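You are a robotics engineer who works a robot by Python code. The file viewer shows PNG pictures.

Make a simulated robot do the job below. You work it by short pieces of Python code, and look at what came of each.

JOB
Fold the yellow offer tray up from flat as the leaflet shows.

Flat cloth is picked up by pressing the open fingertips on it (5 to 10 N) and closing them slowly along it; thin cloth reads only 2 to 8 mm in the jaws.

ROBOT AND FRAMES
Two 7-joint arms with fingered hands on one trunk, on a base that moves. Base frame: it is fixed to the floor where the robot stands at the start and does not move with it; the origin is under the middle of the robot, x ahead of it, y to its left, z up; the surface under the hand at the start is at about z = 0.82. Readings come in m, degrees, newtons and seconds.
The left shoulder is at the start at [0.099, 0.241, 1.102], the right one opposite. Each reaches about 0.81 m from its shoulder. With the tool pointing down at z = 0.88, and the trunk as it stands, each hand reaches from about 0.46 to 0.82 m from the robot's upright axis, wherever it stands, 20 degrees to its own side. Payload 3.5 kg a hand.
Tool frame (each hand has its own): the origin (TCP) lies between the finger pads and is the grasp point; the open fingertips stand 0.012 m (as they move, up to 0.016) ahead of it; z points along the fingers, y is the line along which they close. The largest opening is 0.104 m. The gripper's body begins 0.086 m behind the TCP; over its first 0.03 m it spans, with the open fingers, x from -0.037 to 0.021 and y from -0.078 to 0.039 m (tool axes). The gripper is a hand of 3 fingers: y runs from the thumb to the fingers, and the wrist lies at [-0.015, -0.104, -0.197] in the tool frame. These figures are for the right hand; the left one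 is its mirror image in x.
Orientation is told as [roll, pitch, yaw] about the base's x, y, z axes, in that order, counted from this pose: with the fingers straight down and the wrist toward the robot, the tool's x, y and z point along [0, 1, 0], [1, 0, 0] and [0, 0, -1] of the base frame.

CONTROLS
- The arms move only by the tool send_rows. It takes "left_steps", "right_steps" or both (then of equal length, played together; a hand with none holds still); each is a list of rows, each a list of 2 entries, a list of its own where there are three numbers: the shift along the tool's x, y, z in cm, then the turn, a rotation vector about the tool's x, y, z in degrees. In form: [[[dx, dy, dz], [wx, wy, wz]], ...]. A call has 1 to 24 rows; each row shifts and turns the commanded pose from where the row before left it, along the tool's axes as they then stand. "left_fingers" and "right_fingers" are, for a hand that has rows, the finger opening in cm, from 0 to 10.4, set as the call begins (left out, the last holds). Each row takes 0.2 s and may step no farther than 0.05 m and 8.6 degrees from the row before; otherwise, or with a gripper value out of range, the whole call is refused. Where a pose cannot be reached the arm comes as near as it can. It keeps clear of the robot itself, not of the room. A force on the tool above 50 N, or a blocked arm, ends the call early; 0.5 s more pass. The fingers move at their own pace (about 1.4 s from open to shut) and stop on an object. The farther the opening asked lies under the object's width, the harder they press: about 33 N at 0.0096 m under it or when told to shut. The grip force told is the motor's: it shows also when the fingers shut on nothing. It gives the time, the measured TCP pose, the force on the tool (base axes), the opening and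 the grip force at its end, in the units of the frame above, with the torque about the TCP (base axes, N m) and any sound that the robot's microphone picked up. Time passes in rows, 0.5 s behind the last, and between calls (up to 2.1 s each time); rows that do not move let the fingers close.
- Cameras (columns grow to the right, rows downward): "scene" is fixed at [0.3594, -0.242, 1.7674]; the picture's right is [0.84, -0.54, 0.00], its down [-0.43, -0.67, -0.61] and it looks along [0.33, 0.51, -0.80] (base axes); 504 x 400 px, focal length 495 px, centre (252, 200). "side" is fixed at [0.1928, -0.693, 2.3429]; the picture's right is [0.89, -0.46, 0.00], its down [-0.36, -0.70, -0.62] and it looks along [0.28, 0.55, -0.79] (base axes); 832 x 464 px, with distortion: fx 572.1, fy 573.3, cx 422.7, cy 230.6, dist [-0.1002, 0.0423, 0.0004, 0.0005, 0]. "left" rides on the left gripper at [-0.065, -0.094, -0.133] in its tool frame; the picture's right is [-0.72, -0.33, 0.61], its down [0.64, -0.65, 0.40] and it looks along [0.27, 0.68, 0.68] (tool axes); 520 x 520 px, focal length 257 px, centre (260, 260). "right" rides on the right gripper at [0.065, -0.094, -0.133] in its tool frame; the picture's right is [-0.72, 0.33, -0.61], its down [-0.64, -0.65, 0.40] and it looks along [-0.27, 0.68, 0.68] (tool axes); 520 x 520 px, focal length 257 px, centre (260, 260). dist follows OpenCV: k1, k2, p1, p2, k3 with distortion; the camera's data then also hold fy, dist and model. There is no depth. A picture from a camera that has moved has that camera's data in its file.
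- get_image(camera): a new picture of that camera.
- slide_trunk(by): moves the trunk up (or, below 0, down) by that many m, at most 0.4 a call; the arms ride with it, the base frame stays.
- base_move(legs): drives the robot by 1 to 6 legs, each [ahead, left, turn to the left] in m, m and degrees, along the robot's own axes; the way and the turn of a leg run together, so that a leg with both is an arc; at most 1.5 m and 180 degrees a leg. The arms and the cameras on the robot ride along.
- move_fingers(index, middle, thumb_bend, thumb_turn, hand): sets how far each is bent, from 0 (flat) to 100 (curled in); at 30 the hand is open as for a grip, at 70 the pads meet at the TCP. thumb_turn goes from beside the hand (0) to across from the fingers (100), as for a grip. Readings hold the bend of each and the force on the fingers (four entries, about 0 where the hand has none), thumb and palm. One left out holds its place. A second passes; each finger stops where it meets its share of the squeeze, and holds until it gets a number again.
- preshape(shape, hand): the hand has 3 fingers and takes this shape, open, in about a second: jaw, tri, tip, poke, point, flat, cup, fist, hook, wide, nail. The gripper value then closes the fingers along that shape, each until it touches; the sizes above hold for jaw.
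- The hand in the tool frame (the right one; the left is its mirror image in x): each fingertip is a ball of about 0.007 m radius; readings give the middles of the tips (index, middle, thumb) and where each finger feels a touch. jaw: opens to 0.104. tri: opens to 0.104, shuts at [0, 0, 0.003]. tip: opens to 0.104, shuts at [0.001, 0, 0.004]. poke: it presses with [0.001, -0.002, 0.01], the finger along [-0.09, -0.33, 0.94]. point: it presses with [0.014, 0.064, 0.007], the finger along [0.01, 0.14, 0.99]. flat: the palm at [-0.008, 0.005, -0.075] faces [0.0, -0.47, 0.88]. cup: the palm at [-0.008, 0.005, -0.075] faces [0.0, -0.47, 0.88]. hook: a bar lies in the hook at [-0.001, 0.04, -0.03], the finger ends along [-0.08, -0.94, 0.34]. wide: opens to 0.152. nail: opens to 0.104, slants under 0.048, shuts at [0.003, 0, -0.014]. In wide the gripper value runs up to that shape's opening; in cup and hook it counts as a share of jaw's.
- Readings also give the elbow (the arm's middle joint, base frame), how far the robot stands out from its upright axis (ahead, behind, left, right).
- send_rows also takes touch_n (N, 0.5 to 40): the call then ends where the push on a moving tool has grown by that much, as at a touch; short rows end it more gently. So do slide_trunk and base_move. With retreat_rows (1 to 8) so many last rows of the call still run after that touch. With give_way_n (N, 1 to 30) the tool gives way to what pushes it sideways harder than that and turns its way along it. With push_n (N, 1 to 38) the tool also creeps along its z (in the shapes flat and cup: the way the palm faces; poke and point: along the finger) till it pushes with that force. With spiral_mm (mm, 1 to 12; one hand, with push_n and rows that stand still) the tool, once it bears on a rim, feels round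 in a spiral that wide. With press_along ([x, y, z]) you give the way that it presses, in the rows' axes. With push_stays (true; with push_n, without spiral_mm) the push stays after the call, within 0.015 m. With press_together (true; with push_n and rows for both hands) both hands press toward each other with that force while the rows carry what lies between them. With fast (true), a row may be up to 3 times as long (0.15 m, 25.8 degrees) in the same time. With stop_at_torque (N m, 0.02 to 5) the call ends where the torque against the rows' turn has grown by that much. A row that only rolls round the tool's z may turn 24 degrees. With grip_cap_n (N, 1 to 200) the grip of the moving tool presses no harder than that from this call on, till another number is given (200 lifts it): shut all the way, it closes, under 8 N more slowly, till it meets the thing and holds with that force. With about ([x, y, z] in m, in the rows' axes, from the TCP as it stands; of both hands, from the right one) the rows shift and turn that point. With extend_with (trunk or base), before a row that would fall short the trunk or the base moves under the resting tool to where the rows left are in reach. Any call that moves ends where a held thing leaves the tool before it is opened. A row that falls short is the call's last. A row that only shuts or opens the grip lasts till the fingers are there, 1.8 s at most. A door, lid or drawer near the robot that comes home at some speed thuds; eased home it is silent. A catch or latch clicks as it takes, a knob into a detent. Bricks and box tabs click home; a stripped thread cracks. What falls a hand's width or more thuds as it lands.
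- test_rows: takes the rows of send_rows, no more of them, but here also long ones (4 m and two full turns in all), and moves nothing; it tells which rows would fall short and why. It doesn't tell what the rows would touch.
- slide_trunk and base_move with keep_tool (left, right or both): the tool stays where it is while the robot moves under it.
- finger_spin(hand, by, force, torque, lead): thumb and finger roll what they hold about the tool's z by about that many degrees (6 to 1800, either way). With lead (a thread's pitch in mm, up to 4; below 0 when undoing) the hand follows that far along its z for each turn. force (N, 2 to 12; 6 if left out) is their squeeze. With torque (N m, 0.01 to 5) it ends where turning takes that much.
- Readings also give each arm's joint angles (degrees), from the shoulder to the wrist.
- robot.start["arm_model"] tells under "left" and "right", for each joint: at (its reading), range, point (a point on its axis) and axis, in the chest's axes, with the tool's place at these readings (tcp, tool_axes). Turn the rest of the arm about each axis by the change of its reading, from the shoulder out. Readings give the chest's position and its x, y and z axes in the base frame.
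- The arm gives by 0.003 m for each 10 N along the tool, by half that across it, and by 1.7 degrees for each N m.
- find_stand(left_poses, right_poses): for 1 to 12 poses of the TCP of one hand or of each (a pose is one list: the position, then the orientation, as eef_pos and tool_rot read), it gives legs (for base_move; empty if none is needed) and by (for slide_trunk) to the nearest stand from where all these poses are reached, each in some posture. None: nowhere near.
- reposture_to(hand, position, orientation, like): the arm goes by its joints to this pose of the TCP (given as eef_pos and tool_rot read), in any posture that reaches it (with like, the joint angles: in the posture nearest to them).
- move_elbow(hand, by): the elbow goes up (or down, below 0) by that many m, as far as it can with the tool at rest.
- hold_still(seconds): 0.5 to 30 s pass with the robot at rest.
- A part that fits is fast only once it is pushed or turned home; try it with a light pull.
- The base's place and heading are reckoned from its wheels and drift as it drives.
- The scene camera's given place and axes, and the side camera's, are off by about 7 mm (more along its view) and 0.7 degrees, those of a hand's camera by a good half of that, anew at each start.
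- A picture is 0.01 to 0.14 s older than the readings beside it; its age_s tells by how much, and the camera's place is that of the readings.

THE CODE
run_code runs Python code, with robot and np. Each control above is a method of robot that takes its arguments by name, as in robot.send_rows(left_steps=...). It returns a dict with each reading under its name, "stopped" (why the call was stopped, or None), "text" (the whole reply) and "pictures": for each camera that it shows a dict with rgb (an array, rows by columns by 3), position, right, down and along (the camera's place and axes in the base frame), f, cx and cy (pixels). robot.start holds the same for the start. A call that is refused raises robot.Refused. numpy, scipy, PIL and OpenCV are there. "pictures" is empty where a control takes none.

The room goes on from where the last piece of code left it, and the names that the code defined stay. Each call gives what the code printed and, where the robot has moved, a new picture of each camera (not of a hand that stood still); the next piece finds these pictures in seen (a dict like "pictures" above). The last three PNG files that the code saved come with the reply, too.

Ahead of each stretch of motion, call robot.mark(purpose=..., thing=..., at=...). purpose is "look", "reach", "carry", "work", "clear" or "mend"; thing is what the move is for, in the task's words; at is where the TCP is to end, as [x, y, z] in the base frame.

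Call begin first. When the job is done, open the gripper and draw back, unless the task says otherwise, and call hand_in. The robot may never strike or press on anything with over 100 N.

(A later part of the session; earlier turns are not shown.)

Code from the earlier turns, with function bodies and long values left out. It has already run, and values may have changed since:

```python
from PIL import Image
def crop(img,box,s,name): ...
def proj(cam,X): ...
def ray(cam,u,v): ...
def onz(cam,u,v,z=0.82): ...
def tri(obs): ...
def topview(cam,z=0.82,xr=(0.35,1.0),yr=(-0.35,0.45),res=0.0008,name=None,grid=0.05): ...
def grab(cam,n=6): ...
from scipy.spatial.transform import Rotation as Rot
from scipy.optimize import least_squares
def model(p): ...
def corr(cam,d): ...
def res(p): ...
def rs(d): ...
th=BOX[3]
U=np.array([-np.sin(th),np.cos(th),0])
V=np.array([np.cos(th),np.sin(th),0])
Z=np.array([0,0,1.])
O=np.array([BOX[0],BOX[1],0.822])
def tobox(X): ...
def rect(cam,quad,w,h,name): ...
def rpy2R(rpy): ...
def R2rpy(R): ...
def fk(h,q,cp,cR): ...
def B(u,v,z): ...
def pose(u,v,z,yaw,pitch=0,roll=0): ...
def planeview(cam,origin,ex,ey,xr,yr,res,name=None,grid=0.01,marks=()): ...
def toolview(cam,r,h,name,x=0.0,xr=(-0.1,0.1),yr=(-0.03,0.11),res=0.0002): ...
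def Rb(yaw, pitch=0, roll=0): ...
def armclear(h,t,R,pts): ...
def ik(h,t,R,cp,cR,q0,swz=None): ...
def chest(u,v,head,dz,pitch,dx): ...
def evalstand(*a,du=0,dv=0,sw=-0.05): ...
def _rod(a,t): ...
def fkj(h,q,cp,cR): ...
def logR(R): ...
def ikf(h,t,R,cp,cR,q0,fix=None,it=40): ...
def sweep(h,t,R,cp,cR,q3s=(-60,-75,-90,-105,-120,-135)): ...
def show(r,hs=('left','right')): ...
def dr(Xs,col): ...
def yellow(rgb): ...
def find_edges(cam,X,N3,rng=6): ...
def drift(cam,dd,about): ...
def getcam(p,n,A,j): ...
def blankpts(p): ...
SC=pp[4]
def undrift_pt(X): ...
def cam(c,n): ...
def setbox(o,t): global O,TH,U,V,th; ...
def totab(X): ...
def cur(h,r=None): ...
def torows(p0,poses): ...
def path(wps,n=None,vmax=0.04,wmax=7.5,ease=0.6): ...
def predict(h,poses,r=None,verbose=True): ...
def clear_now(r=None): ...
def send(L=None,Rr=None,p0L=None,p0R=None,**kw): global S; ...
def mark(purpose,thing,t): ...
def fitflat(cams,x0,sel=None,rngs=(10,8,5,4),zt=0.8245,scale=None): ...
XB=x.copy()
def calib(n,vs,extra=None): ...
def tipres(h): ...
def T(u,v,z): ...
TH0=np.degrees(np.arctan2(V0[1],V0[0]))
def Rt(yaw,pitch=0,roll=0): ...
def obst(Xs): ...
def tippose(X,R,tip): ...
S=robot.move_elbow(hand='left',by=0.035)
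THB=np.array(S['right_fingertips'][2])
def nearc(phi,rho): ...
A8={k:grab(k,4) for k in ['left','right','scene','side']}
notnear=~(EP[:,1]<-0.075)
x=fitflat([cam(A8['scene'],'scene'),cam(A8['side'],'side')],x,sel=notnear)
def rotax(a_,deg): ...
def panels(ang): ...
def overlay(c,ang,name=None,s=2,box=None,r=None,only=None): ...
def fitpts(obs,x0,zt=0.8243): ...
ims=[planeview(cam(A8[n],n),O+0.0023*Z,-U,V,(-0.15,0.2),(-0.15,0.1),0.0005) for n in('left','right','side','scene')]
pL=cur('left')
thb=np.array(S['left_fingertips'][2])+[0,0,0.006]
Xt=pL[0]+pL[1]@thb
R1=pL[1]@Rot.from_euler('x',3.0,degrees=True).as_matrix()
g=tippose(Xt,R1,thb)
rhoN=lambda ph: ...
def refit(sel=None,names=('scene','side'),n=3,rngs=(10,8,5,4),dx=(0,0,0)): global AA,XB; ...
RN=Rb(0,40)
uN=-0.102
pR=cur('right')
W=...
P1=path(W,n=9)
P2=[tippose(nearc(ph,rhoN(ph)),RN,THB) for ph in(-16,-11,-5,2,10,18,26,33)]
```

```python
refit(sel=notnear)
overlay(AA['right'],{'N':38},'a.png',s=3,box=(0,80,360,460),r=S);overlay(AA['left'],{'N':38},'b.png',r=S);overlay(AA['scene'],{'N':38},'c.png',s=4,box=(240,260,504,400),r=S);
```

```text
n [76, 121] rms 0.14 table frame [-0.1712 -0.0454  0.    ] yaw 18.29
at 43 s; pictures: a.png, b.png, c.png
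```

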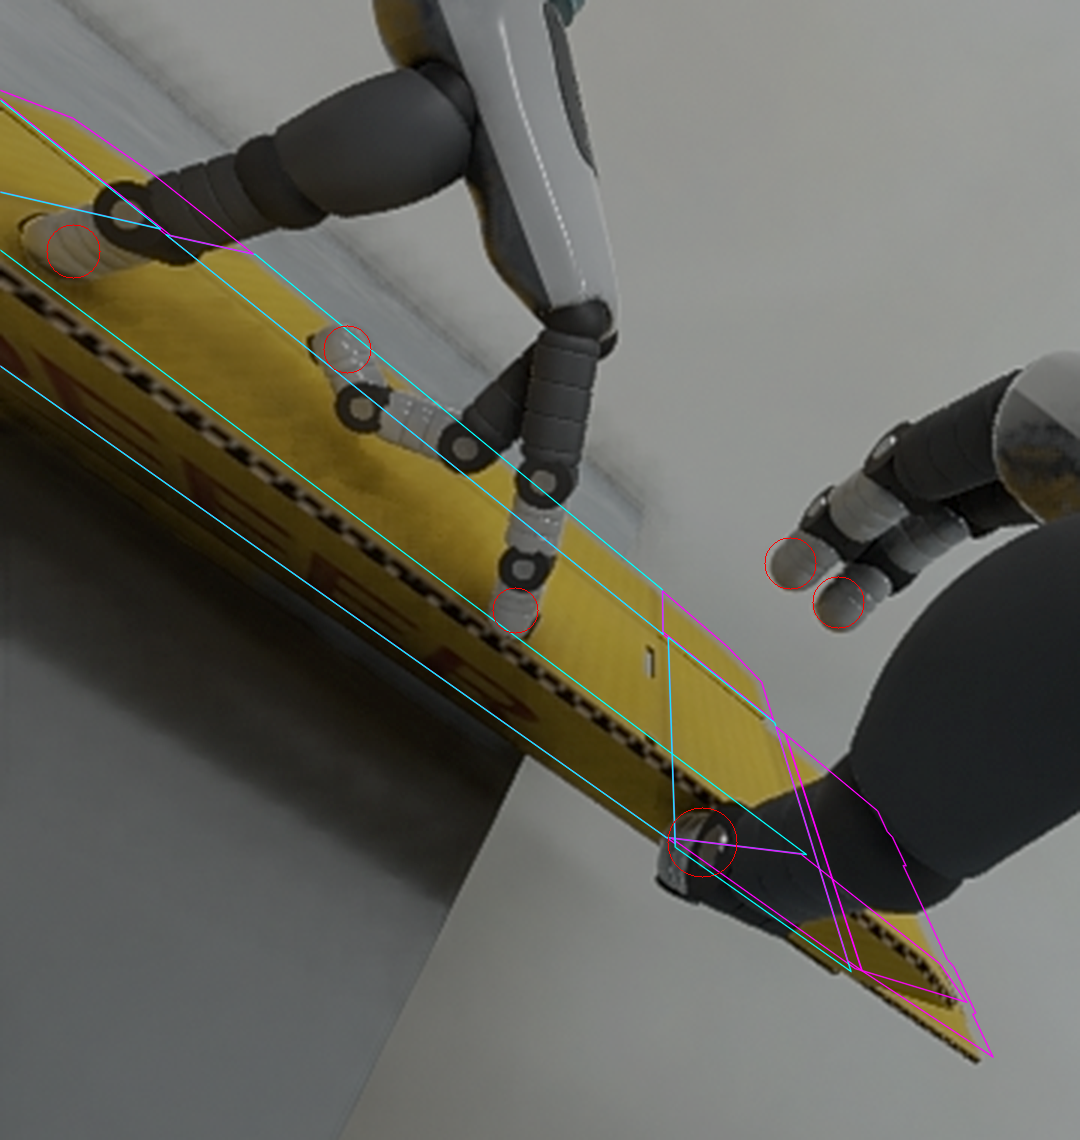

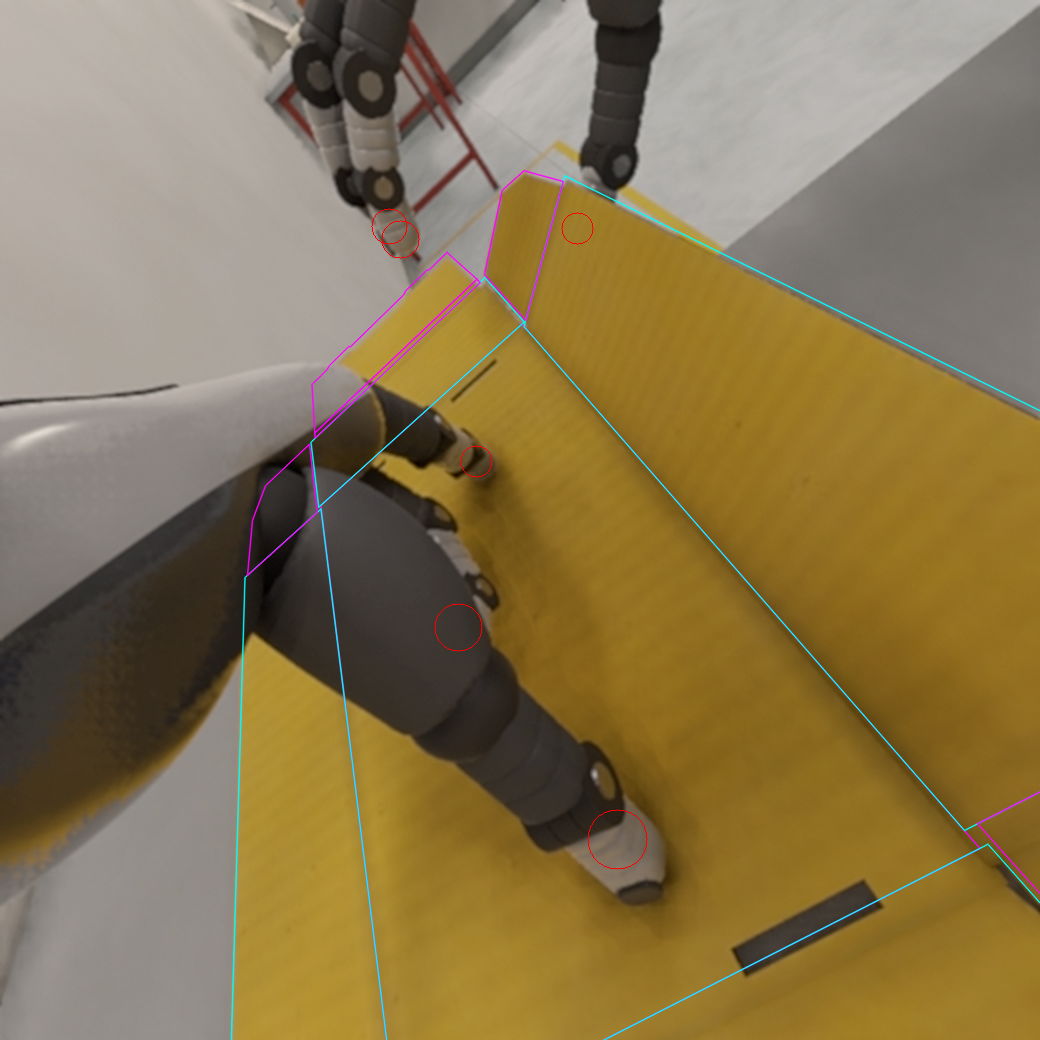

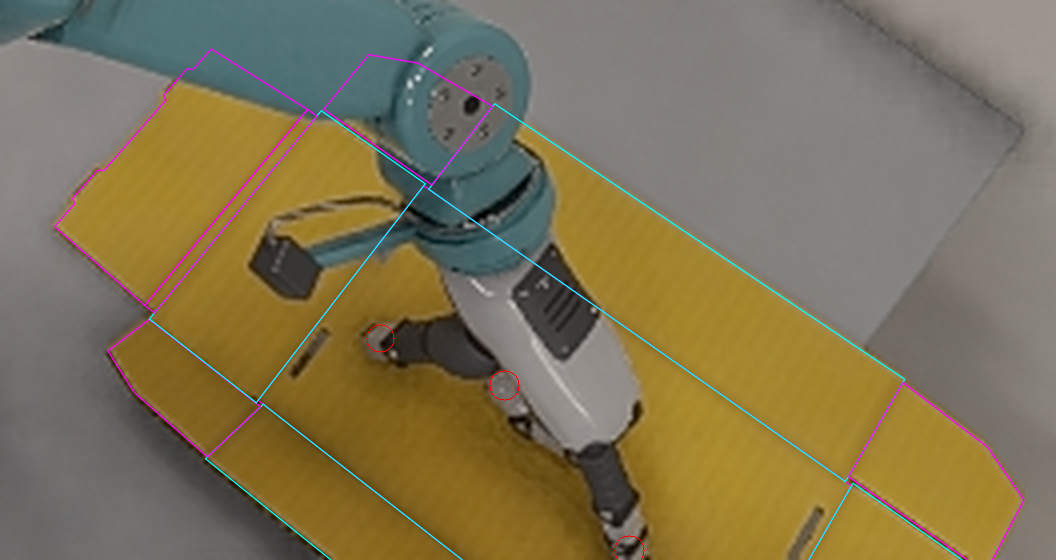

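```python
rhoN=lambda ph:np.interp(ph,[-19,0,22.5,40,70,130],[0.0564,0.0515,0.047,0.047,0.050,0.051])
phs=[38,45,53,61,69,77,85,92,98,103,106]
P2=[tippose(nearc(ph,rhoN(ph)),Rb(0,np.interp(ph,[33,106],[40,30])),THB) for ph in phs]
mark('work','near long wall of the tray',P2[-1][0])
send(Rr=P2);show(S);print(S.get('right_touch'))
refit(sel=notnear)
overlay(AA['left'],{'N':112},'b.png',r=S);overlay(AA['scene'],{'N':112},'c.png',s=4,box=(240,260,504,400),r=S);
```

```text
t 45.6 stopped: None | sound: []
left tcp [ 0.02   -0.0132  0.0032] rot [-4.4, 1.1, -72.1] F(uvz) [ 2.4  2.9 10.4] w 0.1295 bend [21.0, 85.0, 17.0, 97.0] ff [8.7, 0.1, 0.1, 0.0, 1.1, 0.0]
   tips [[-0.0521, -0.0173, 0.0061], [0.0317, -0.0014, 0.0297], [0.0931, -0.0111, 0.0087]] q [82.2, 10.1, -121.9, 51.5, 146.8, -38.3, -72.0]
right tcp [-0.101  -0.0278  0.0778] rot [0.1, -29.9, 18.2] F(uvz) [ 0.5 -4.   0.1] w 0.0581 bend [47.0, 47.0, 49.0, 99.0] ff [0.0, 0.0, 0.0, 0.1, 3.7, 0.0]
   tips [[-0.0944, 0.0053, 0.0918], [-0.1121, 0.0065, 0.0923], [-0.0995, -0.0574, 0.0569]] q [36.2, 31.3, -67.2, 108.6, -22.1, -62.4, 74.6]
chest [0.2234, -0.2121, 1.2582] [0.978, 0.1887, -0.0886] robot [0.191, -0.2177, 11.0] out [0.582, 0.24, 0.347, 0.443] trunk [-0.352, 0.402]
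[None, None, [0.0008, -0.0303, 0.0065]]
n [75, 122] rms 0.22 table frame [-0.1685 -0.0388  0.    ] yaw 22.19
at 46 s; pictures: scene, right, side, b.png, c.png
```

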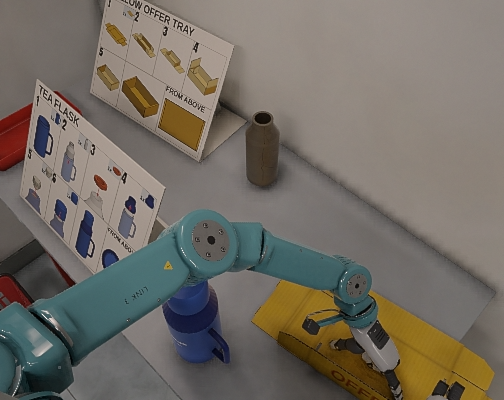

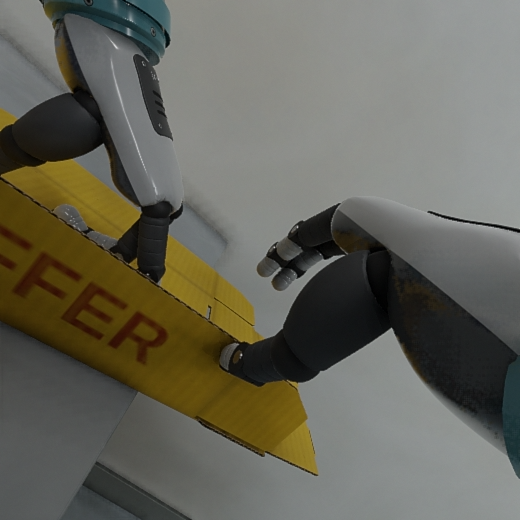

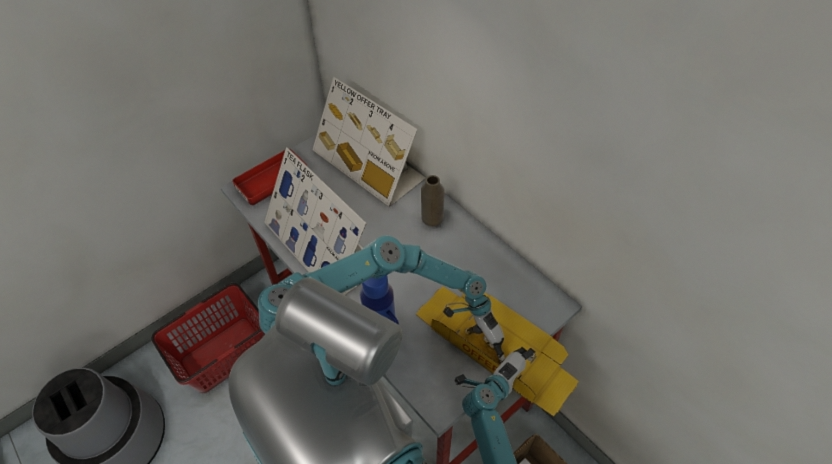

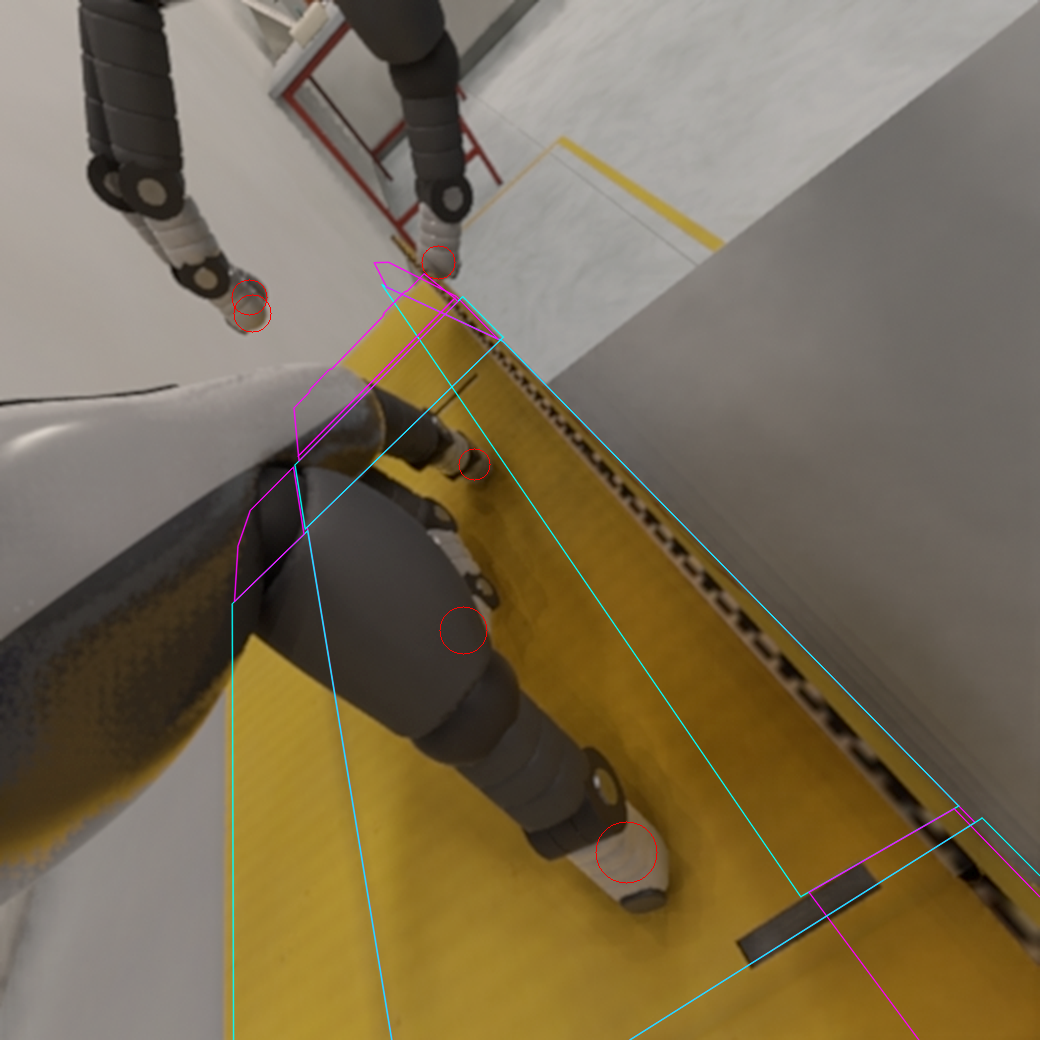

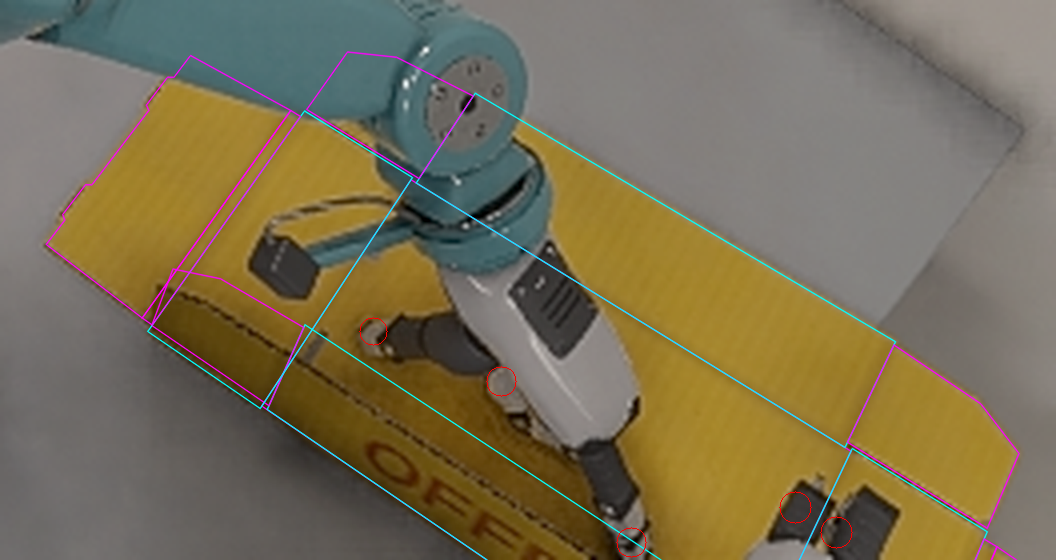

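```python
def ang_from(c,ang,key,pan,edge,px,lo=-20,hi=200):
    best=[]
    for a_ in np.arange(lo,hi,0.25):
        X=panels({**ang,key:a_})[pan];A_,B_=X[edge[0]],X[edge[1]]
        d=ray(c,*px)
        if edge[0]==edge[1]: e=np.linalg.norm(np.cross(A_-c['position'],d))
        else:
            n=np.cross(A_-c['position'],B_-c['position']);e=abs(n@d)/np.linalg.norm(n)*np.linalg.norm((A_+B_)/2-c['position'])
        best.append((e,a_))
    return min(best)[1],round(min(best)[0],4)
print('loaded',ang_from(AA['left'],{},'N','N',(1,2),(350,298),50,150),ang_from(AA['scene'],{},'N','N',(1,2),(240+400/4,260+424/4),50,150))
pR=cur('right');uN=-0.097;w1=tippose(nearc(80,0.052),Rb(0,32),THB);uN=-0.085;w2=tippose(nearc(62,0.053),Rb(0,32),THB);uN=-0.056;w3=tippose(nearc(60,0.053),Rb(0,32),THB)
send(Rr=path([pR,w1,w2,w3],n=6));show(S);print(S.get('right_touch'))
refit(sel=notnear)
overlay(AA['left'],{'N':80},'b.png',r=S);overlay(AA['scene'],{'N':80},'c.png',s=4,box=(240,260,504,400),r=S);
```

```text
loaded (99.0, 0.0002) (97.0, 0.0)
t 47.2 stopped: None | sound: []
left tcp [ 0.0191 -0.0186  0.0031] rot [-4.4, 0.9, -72.2] F(uvz) [ 1.4  0.9 11.3] w 0.1296 bend [21.0, 85.0, 17.0, 97.0] ff [8.9, 0.1, 0.0, 0.0, 1.2, 0.1]
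   tips [[-0.0525, -0.0277, 0.0063], [0.03, -0.006, 0.0296], [0.0918, -0.0114, 0.0083]] q [82.3, 10.2, -121.9, 51.7, 146.8, -38.3, -72.0]
right tcp [-0.0563 -0.0673  0.0666] rot [-0.3, -31.9, 22.2] F(uvz) [-1.7 -1.1  0.1] w 0.0603 bend [47.0, 47.0, 47.0, 100.0] ff [0.1, 0.0, 0.0, 0.0, 1.3, 0.0]
   tips [[-0.0497, -0.0347, 0.0817], [-0.0674, -0.0336, 0.0824], [-0.0571, -0.0974, 0.0438]] q [32.7, 28.1, -70.5, 110.3, -29.4, -63.2, 75.1]
chest [0.2239, -0.212, 1.2577] [0.978, 0.1886, -0.0892] robot [0.191, -0.2177, 11.0] out [0.583, 0.24, 0.348, 0.425] trunk [-0.352, 0.402]
[None, None, [0.0, -0.0328, 0.0039]]
n [76, 122] rms 0.21 table frame [-0.1685 -0.0389  0.    ] yaw 22.13
at 47 s; pictures: scene, right, side, b.png, c.png
```

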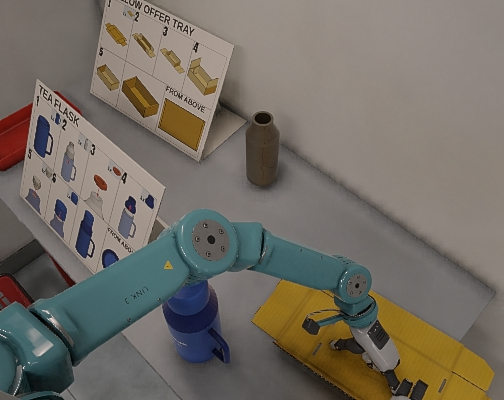

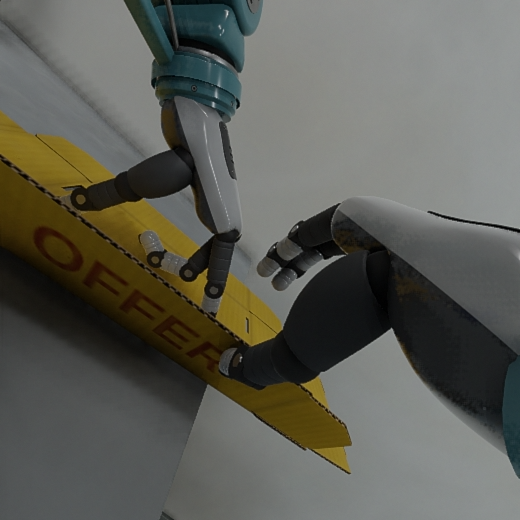

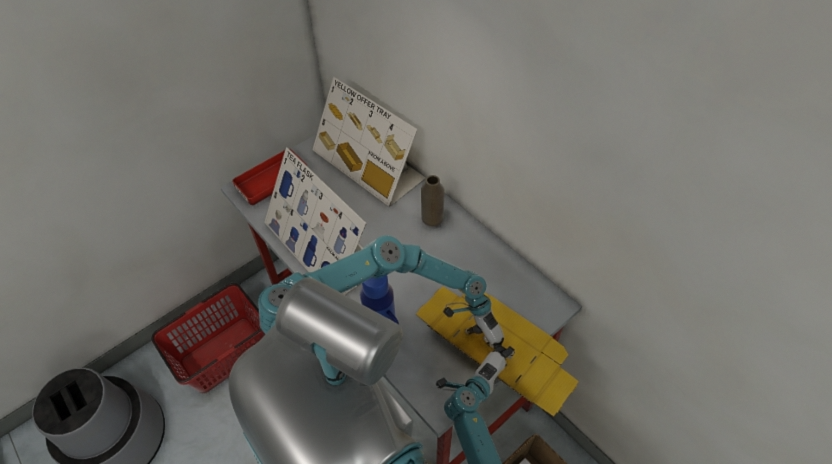

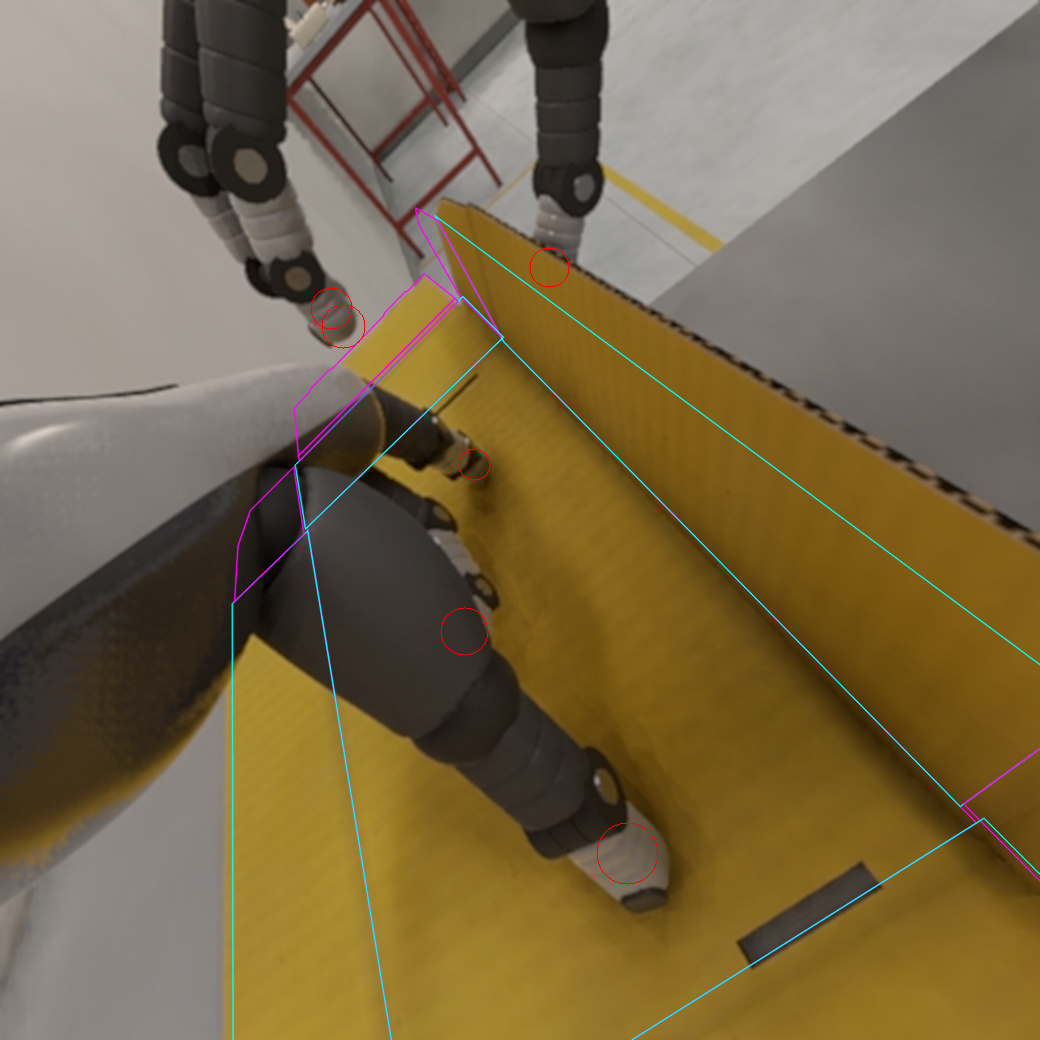

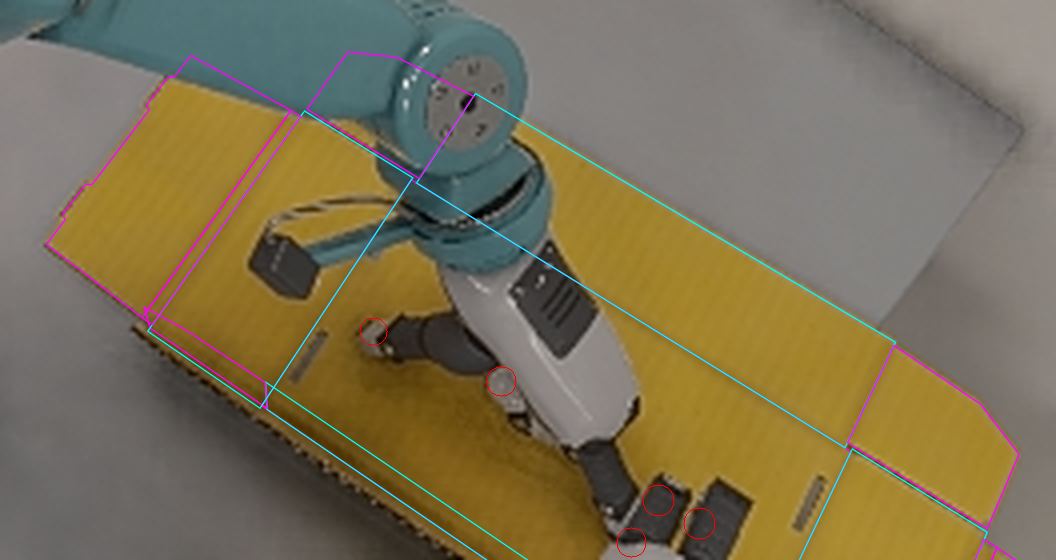

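```python
print('now',ang_from(AA['left'],{},'N','N',(1,2),(400,204),30,150))
pL=cur('left')
On=T(-0.186,-0.044,0);dth=np.radians(TH0-0.5)-th
Rz=Rot.from_euler('z',dth).as_matrix()
R1=pL[1]@Rot.from_euler('x',-1.5,degrees=True).as_matrix()
g=(On+Rz@(pL[0]-O),Rz@R1)
P_=[(pL[0],R1)]+path([(pL[0],R1),g],n=7)+[g];predict('left',P_)
mark('mend','yellow offer tray',g[0])
send(L=P_,push_n=10);show(S);clear_now()
AA={k:cam(grab(k,3),k) for k in ['scene','side']}
for f in(0.3,0.7,1.0):
    XB=fitflat([AA['scene'],AA['side']],np.r_[(O+f*(On-O))[:2],th+f*dth],sel=notnear)
```

```text
now (69.75, 0.0001)
left rows 9 min clear 0.031 flask at 0 max ik err 0.0002 end q [  79.    6. -118.   42.  147.  -48.  -82.] elbow [ 0.0682 -0.2274  0.3378]
t 49.5 stopped: None | sound: []
left tcp [ 0.0049 -0.0224  0.0036] rot [-4.8, -0.1, -80.8] F(uvz) [ 3.1  3.8 10. ] w 0.1257 bend [23.0, 85.0, 11.0, 97.0] ff [8.0, 0.0, 0.0, 0.0, 2.0, 0.0]
   tips [[-0.0603, -0.0413, 0.0063], [0.0143, -0.008, 0.0298], [0.0761, -0.0058, 0.0069]] q [78.8, 5.3, -117.2, 40.5, 146.4, -49.4, -81.4]
right tcp [-0.0565 -0.0678  0.0665] rot [-0.3, -31.7, 22.1] F(uvz) [-0.  -3.1  0. ] w 0.0599 bend [47.0, 47.0, 47.0, 100.0] ff [0.0, 0.1, 0.1, 0.0, 2.5, 0.0]
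   tips [[-0.0498, -0.0351, 0.0815], [-0.0675, -0.034, 0.0822], [-0.0572, -0.0979, 0.0438]] q [32.7, 28.3, -70.5, 110.4, -29.2, -63.2, 75.1]
chest [0.2239, -0.212, 1.2577] [0.978, 0.1886, -0.0892] robot [0.191, -0.2177, 11.0] out [0.596, 0.24, 0.32, 0.426] trunk [-0.352, 0.402]
left clear {'flask': 0.032} elbow [ 0.0653 -0.2274  0.3403]
right clear {} elbow [-0.5308 -0.4043  0.1896]
n [69, 117] rms 0.21 table frame [-0.1729 -0.0402  0.    ] yaw 20.19
n [69, 117] rms 0.21 table frame [-0.1729 -0.0402  0.    ] yaw 20.19
n [69, 117] rms 0.21 table frame [-0.1729 -0.0402  0.    ] yaw 20.19
at 49 s; pictures: scene, left, side
```

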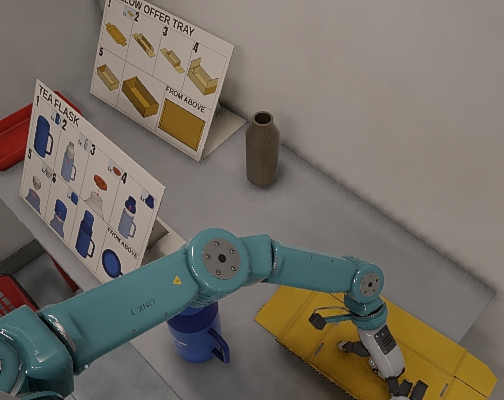

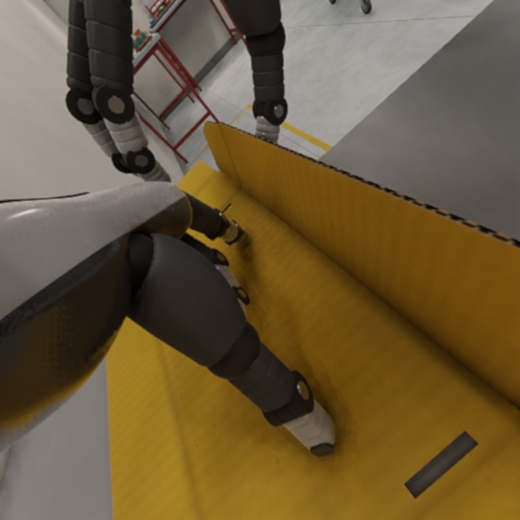

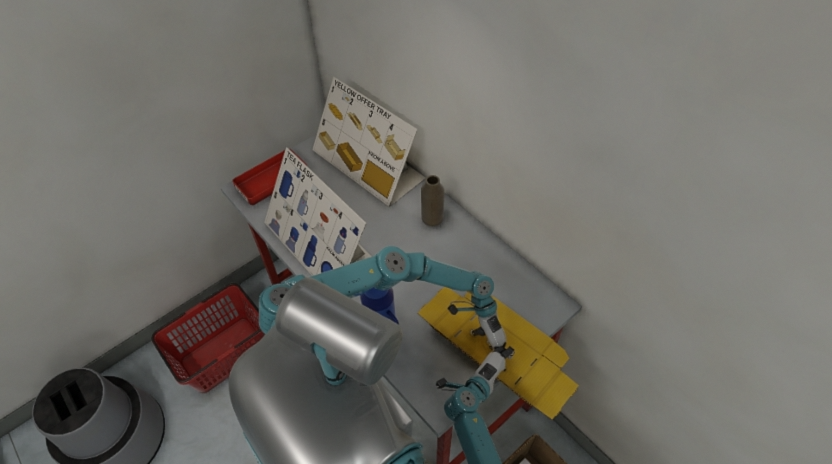

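```python
setbox([XB[0],XB[1],0.822],XB[2])
pL=cur('left');pR=cur('right')
uN=-0.075;gR=tippose(nearc(36,0.054),Rb(0,35),THB)
uN=-0.062;w=tippose(nearc(45,0.053),Rb(0,34),THB)
PR=path([pR,w,gR],n=4)+[gR]*4
RL=Rb(-90,0.8,-3)
gL=(B(0.033,0.034,0.018),RL)
PL=[pL]+path([pL,(pL[0]+0.016*Z+0.003*V,pL[1]),(B(0.028,0.02,0.022),RL),gL],n=7);predict('left',PL)
mark('reach','floor of the tray',B(0.033,0.034,0.011))
send(L=PL,Rr=PR,left_fingers=10.4);show(S);clear_now();print(S['left_fingertips'])
```

```text
left rows 8 min clear 0.033 flask at 0 max ik err 0.0001 end q [  79.    7. -116.   34.  148.  -48.  -79.] elbow [ 0.0719 -0.2271  0.3385]
t 51.4 stopped: None | sound: []
left tcp [0.0328 0.0315 0.0139] rot [-3.1, -0.1, -71.1] F(uvz) [0.5 0.5 1.1] w 0.0969 bend [30.0, 30.0, 35.0, 97.0] ff [0.1, 1.1, 0.1, 0.0, 0.0, 0.0]
   tips [[-0.0258, 0.0234, 0.0108], [-0.0267, 0.0415, 0.0097], [0.0912, 0.0333, 0.0134]] q [75.8, 6.0, -105.6, 30.6, 136.7, -52.0, -77.6]
right tcp [-0.0738 -0.0856  0.0597] rot [0.3, -35.0, 20.3] F(uvz) [-0.8  0.2  0.3] w 0.0599 bend [47.0, 47.0, 47.0, 100.0] ff [0.1, 0.1, 0.1, 0.1, 0.0, 0.1]
   tips [[-0.067, -0.0539, 0.0766], [-0.0847, -0.0526, 0.0772], [-0.0745, -0.1144, 0.0353]] q [28.1, 32.3, -71.2, 112.7, -38.1, -62.4, 81.4]
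chest [0.2242, -0.2137, 1.2573] [0.978, 0.1886, -0.0896] robot [0.191, -0.2177, 11.0] out [0.617, 0.24, 0.314, 0.446] trunk [-0.352, 0.402]
left clear {'flask': 0.024} elbow [ 0.068  -0.2262  0.3257]
right clear {} elbow [-0.5507 -0.4291  0.1879]
[[-0.0066, 0.0588, 0.0036], [0.0115, 0.0593, 0.0037], [0.0005, -0.0584, 0.0004]]
at 51 s; pictures: scene, right, left, side
```

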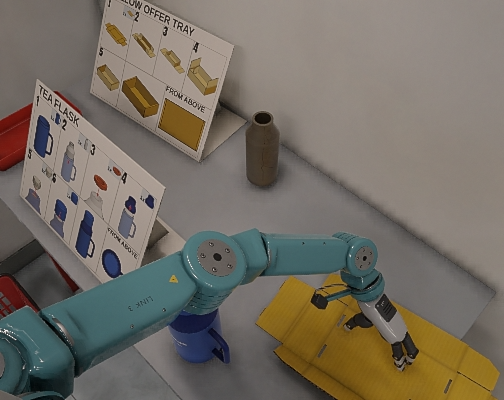

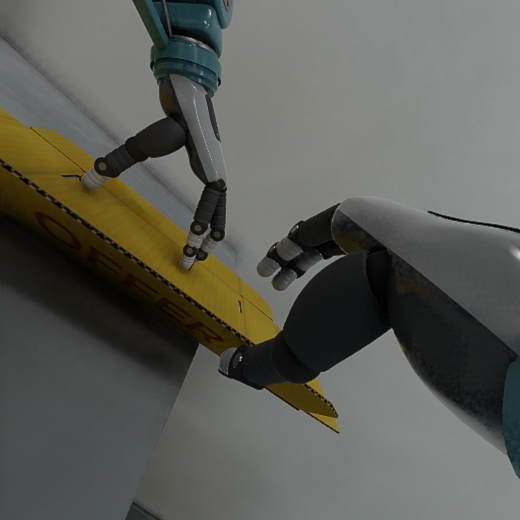

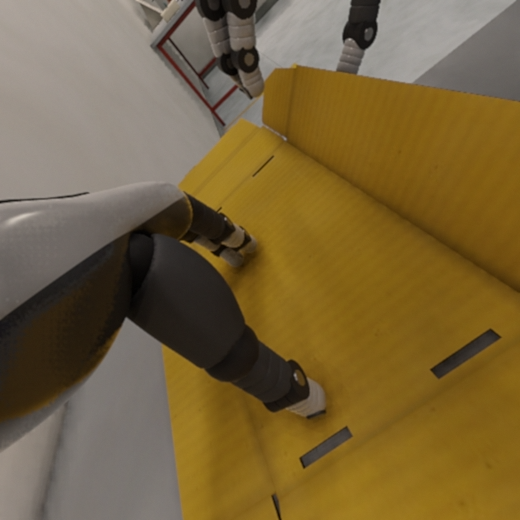

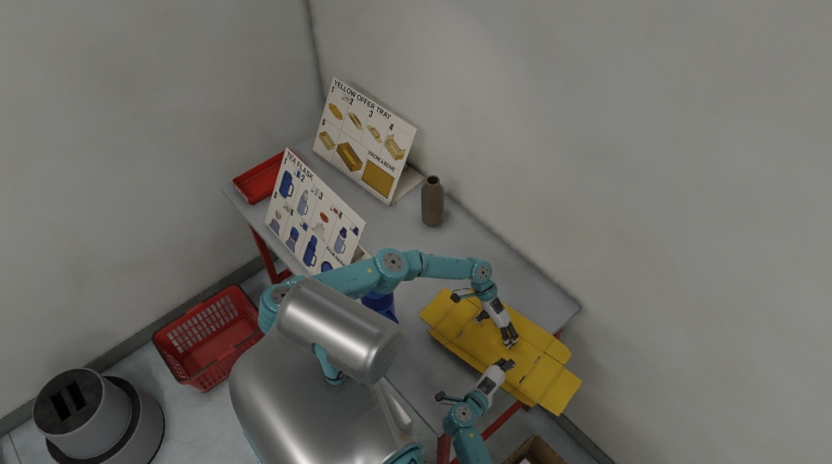

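```python
refit(sel=notnear)
print('rest',ang_from(AA['left'],{},'N','N',(1,2),(420,82),20,150),ang_from(AA['right'],{},'N','N',(1,2),(120,252),20,150))
pL=cur('left');R1=pL[1]@Rot.from_euler('x',-1.2,degrees=True).as_matrix()
mark('work','near long wall of the tray',pL[0])
send(L=[(pL[0]-0.002*Z,R1),(pL[0]-0.003*Z,R1)]+[(pL[0]-0.003*Z,R1)]*4,push_n=15,push_stays=True);show(S,['left']);print(S.get('left_touch'));clear_now()
```

```text
n [83, 109] rms 0.24 table frame [-0.1769 -0.0339  0.    ] yaw 22.85
rest (53.5, 0.0) (41.75, 0.0001)
t 55.4 stopped: None | sound: []
left tcp [0.0342 0.0294 0.0111] rot [-2.6, -2.4, -70.7] F(uvz) [ 6.1 -3.9 17. ] w 0.0943 bend [30.0, 30.0, 38.0, 97.0] ff [0.1, 13.1, 0.1, 0.0, 4.6, 0.0]
   tips [[-0.0242, 0.019, 0.0103], [-0.0257, 0.0357, 0.0091], [0.0927, 0.0331, 0.0088]] q [74.4, 6.2, -103.4, 29.5, 137.5, -51.7, -80.1]
chest [0.223, -0.2119, 1.2574] [0.9781, 0.1887, -0.0882] robot [0.191, -0.2177, 11.0] out [0.613, 0.24, 0.315, 0.446] trunk [-0.352, 0.402]
[None, [0.0136, 0.0624, 0.0123], [0.0036, -0.064, 0.0068]]
left clear {'flask': 0.017} elbow [ 0.0661 -0.2345  0.3203]
right clear {} elbow [-0.5474 -0.4266  0.1885]
at 55 s; pictures: scene, side
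```

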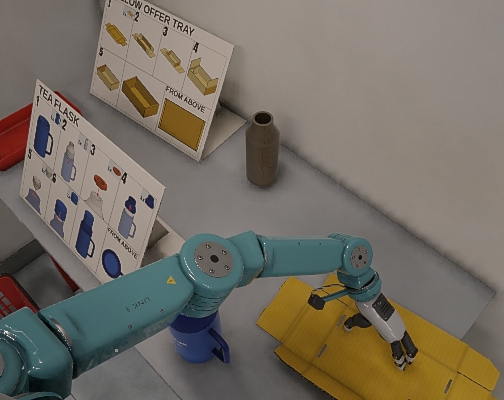

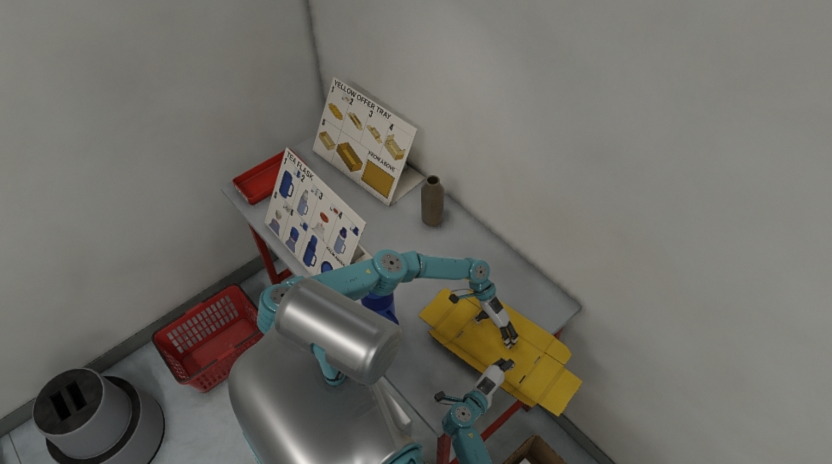

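```python
refit(sel=notnear,n=2)
uN=-0.072
phs=[41,48,56,65,75,85,95,104,112,119,125,129,131]
P2=[tippose(nearc(ph,np.interp(ph,[36,70,131],[0.053,0.051,0.050])),Rb(0,np.interp(ph,[36,131],[35,18])),THB) for ph in phs]
mark('work','near long wall of the tray',P2[-1][0])
send(Rr=P2);show(S);print(S.get('right_touch'))
refit(sel=notnear,n=2)
overlay(AA['left'],{'N':138},'b.png',r=S);overlay(AA['scene'],{'N':138},'c.png',s=4,box=(240,260,504,400),r=S);
```

```text
n [82, 110] rms 0.23 table frame [-0.1781 -0.0329  0.    ] yaw 23.06
t 60.6 stopped: None | sound: []
left tcp [0.0337 0.0288 0.0103] rot [-2.4, -2.1, -69.9] F(uvz) [ 0.9  2.2 16.1] w 0.0958 bend [30.0, 30.0, 38.0, 97.0] ff [0.0, 9.9, 0.0, 0.0, 5.9, 0.0]
   tips [[-0.0247, 0.019, 0.0091], [-0.0262, 0.0369, 0.0085], [0.0921, 0.0309, 0.0075]] q [74.5, 5.9, -103.6, 29.1, 137.2, -51.2, -79.4]
right tcp [-0.0719 -0.0027  0.0561] rot [-0.1, -18.1, 23.2] F(uvz) [ 0.4 -4.6  0.8] w 0.0589 bend [47.0, 47.0, 48.0, 99.0] ff [0.0, 0.0, 0.1, 0.0, 3.6, 0.0]
   tips [[-0.0651, 0.0326, 0.063], [-0.0828, 0.0339, 0.0633], [-0.0719, -0.0363, 0.0424]] q [48.5, 25.4, -70.3, 94.2, 1.0, -57.3, 64.4]
chest [0.2226, -0.2125, 1.2581] [0.9781, 0.1887, -0.0882] robot [0.191, -0.2177, 11.0] out [0.616, 0.24, 0.312, 0.416] trunk [-0.352, 0.402]
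[None, None, [0.0014, -0.0345, 0.0081]]
n [83, 110] rms 0.23 table frame [-0.1792 -0.0297  0.    ] yaw 24.53
at 61 s; pictures: scene, right, side, b.png, c.png
```

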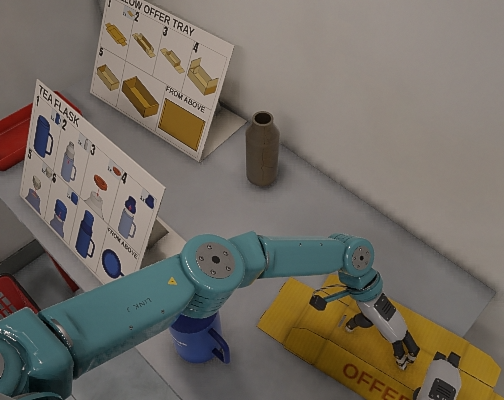

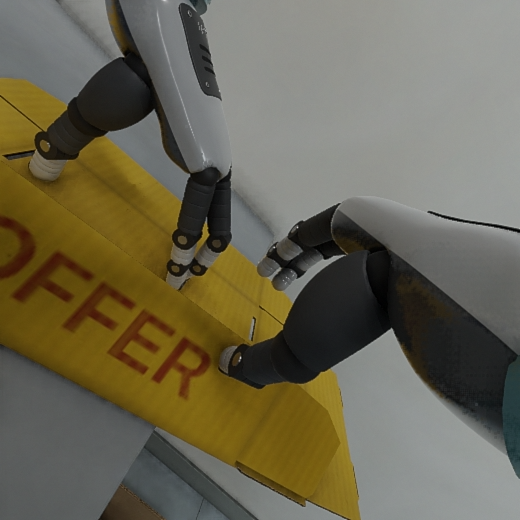

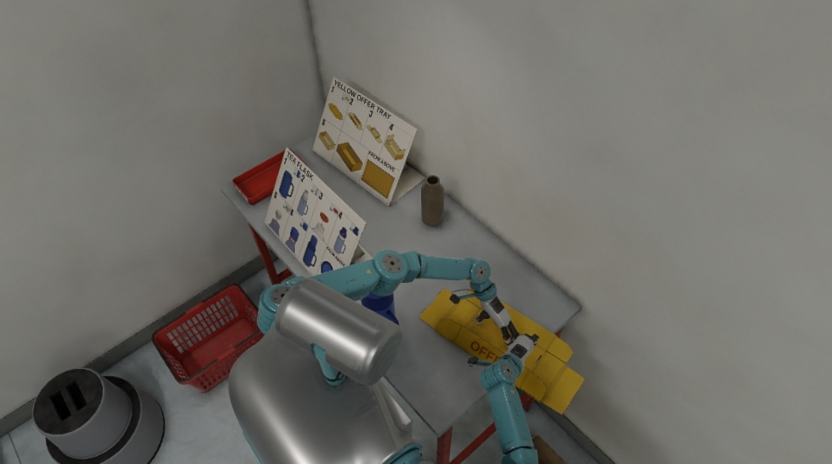

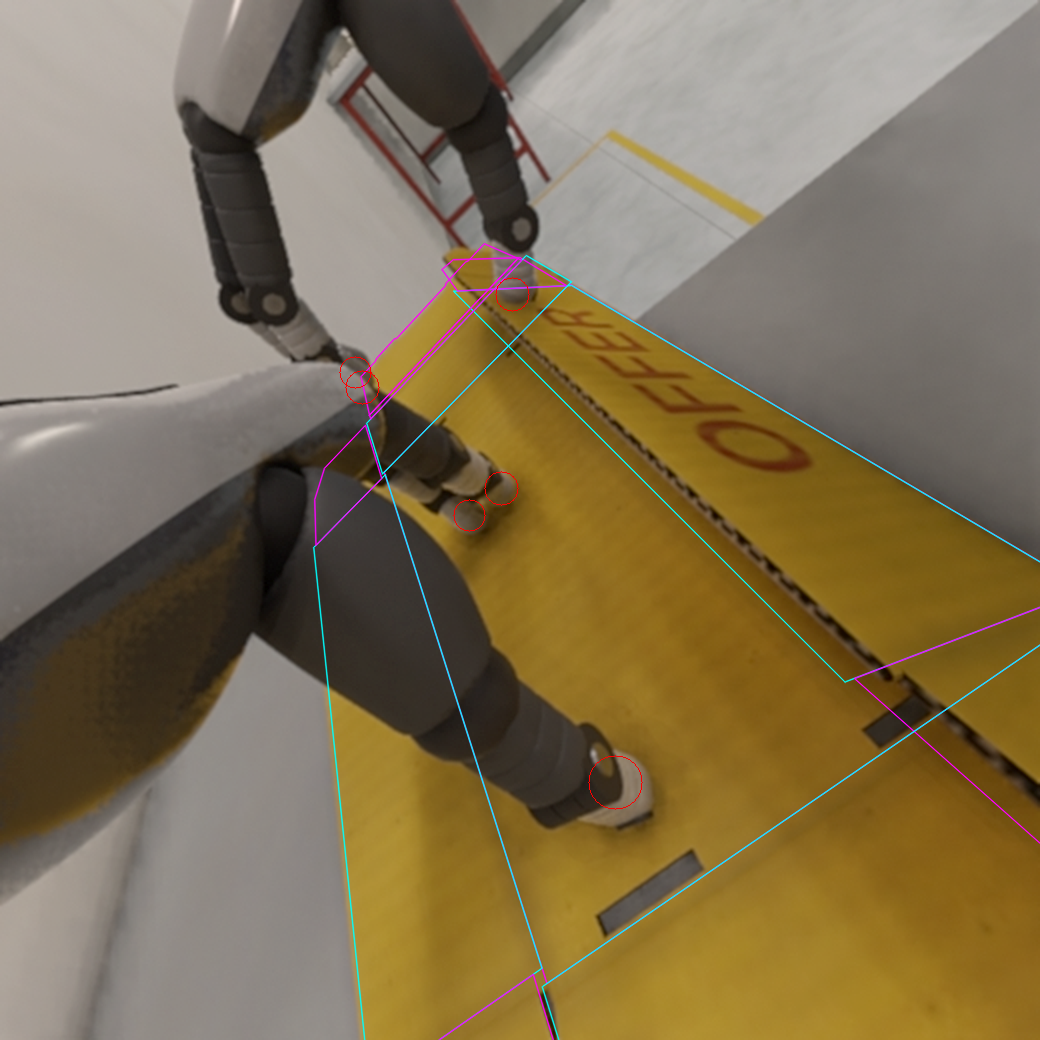

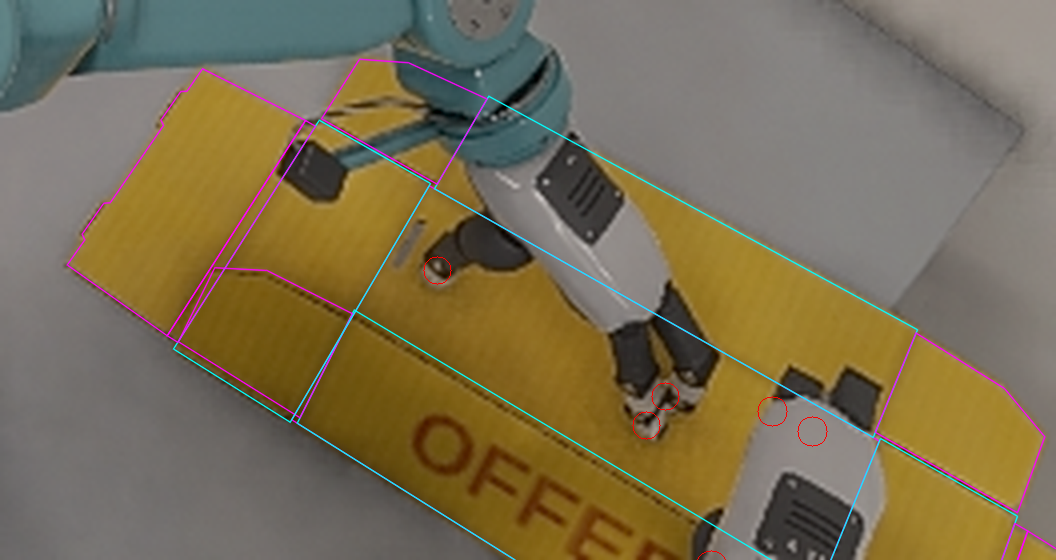

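```python
print('loaded',ang_from(AA['left'],{},'N','N',(1,2),(350,254),50,170),ang_from(AA['scene'],{},'N','N',(1,2),(240+500/4,260+412/4),50,170))
t,R=cur('right');c=tobox(t+R@THB);print(c,np.degrees(np.arctan2(c[2]-0.002,-0.072-c[1])),np.hypot(c[2]-0.002,-0.072-c[1]))
uN=float(c[0])
P2=[tippose(nearc(ph,rho),Rb(0,pit),THB) for ph,rho,pit in[(131,0.051,18),(135,0.051,18),(135,0.051,18),(131,0.051,17),(120,0.052,16),(106,0.053,14),(92,0.054,12),(80,0.057,10)]]
uN=-0.08;w=tippose(nearc(78,0.085),Rb(0,6),THB)
g=(B(-0.125,0.06,0.095),Rb(0,0))
P3=path([P2[-1],w,g],n=6);predict('right',P2+P3)
mark('work','near long wall of the tray',P2[2][0])
send(Rr=P2+P3)
mark('reach','far long wall of the tray',B(-0.128,0.11,-0.01))
S=robot.preshape(shape='hook',hand='right');show(S);print(S['right_fingertips'])
refit(sel=notnear,n=2)
overlay(AA['left'],{'N':90},'b.png',r=S);overlay(AA['scene'],{'N':90},'c.png',s=4,box=(240,260,504,400),r=S);
toolview(AA['right'],S,'right','a.png',x=0.0,xr=(-0.08,0.1),yr=(-0.025,0.11),res=0.0002);
```

```text
loaded (133.0, 0.0001) (126.0, 0.0)
[-0.0695 -0.0431  0.041 ] 126.53939413685646 0.04854080757465825
right rows 14 min clear 0.160 wall at 13 max ik err 0.0001 end q [ 67.  18. -67.  66.  40. -59.  35.] elbow [-0.4844 -0.2768  0.3045]
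t 65.8 stopped: None | sound: []
left tcp [0.0346 0.0265 0.0104] rot [-2.6, -1.8, -70.1] F(uvz) [-0.9  0.8 14.4] w 0.0941 bend [30.0, 30.0, 38.0, 97.0] ff [0.0, 9.0, 0.1, 0.1, 5.1, 0.0]
   tips [[-0.0235, 0.015, 0.009], [-0.0255, 0.0329, 0.0083], [0.0916, 0.0313, 0.008]] q [74.4, 5.6, -103.4, 28.5, 137.1, -51.6, -79.7]
right tcp [-0.127   0.0594  0.0948] rot [0.2, -0.5, 24.2] F(uvz) [-0.6 -0.1 -0.6] w 0.04 bend [57.0, 50.0, 76.0, 14.0] ff [0.1, 0.1, 0.0, 0.0, 0.0, 0.0]
   tips [[-0.1191, 0.0946, 0.1088], [-0.1372, 0.0982, 0.1029], [-0.078, 0.1093, 0.1385]] q [65.6, 17.8, -65.4, 66.3, 38.9, -58.8, 34.2]
chest [0.2235, -0.2113, 1.2597] [0.9781, 0.1887, -0.0882] robot [0.191, -0.2177, 11.0] out [0.716, 0.24, 0.31, 0.385] trunk [-0.352, 0.402]
[[0.0082, 0.0353, -0.0137], [-0.0099, 0.039, -0.0078], [0.0495, 0.05, -0.0431]]
n [77, 75] rms 0.27 table frame [-0.1791 -0.0298  0.    ] yaw 24.49
at 66 s; pictures: scene, right, side, b.png, c.png, a.png
```

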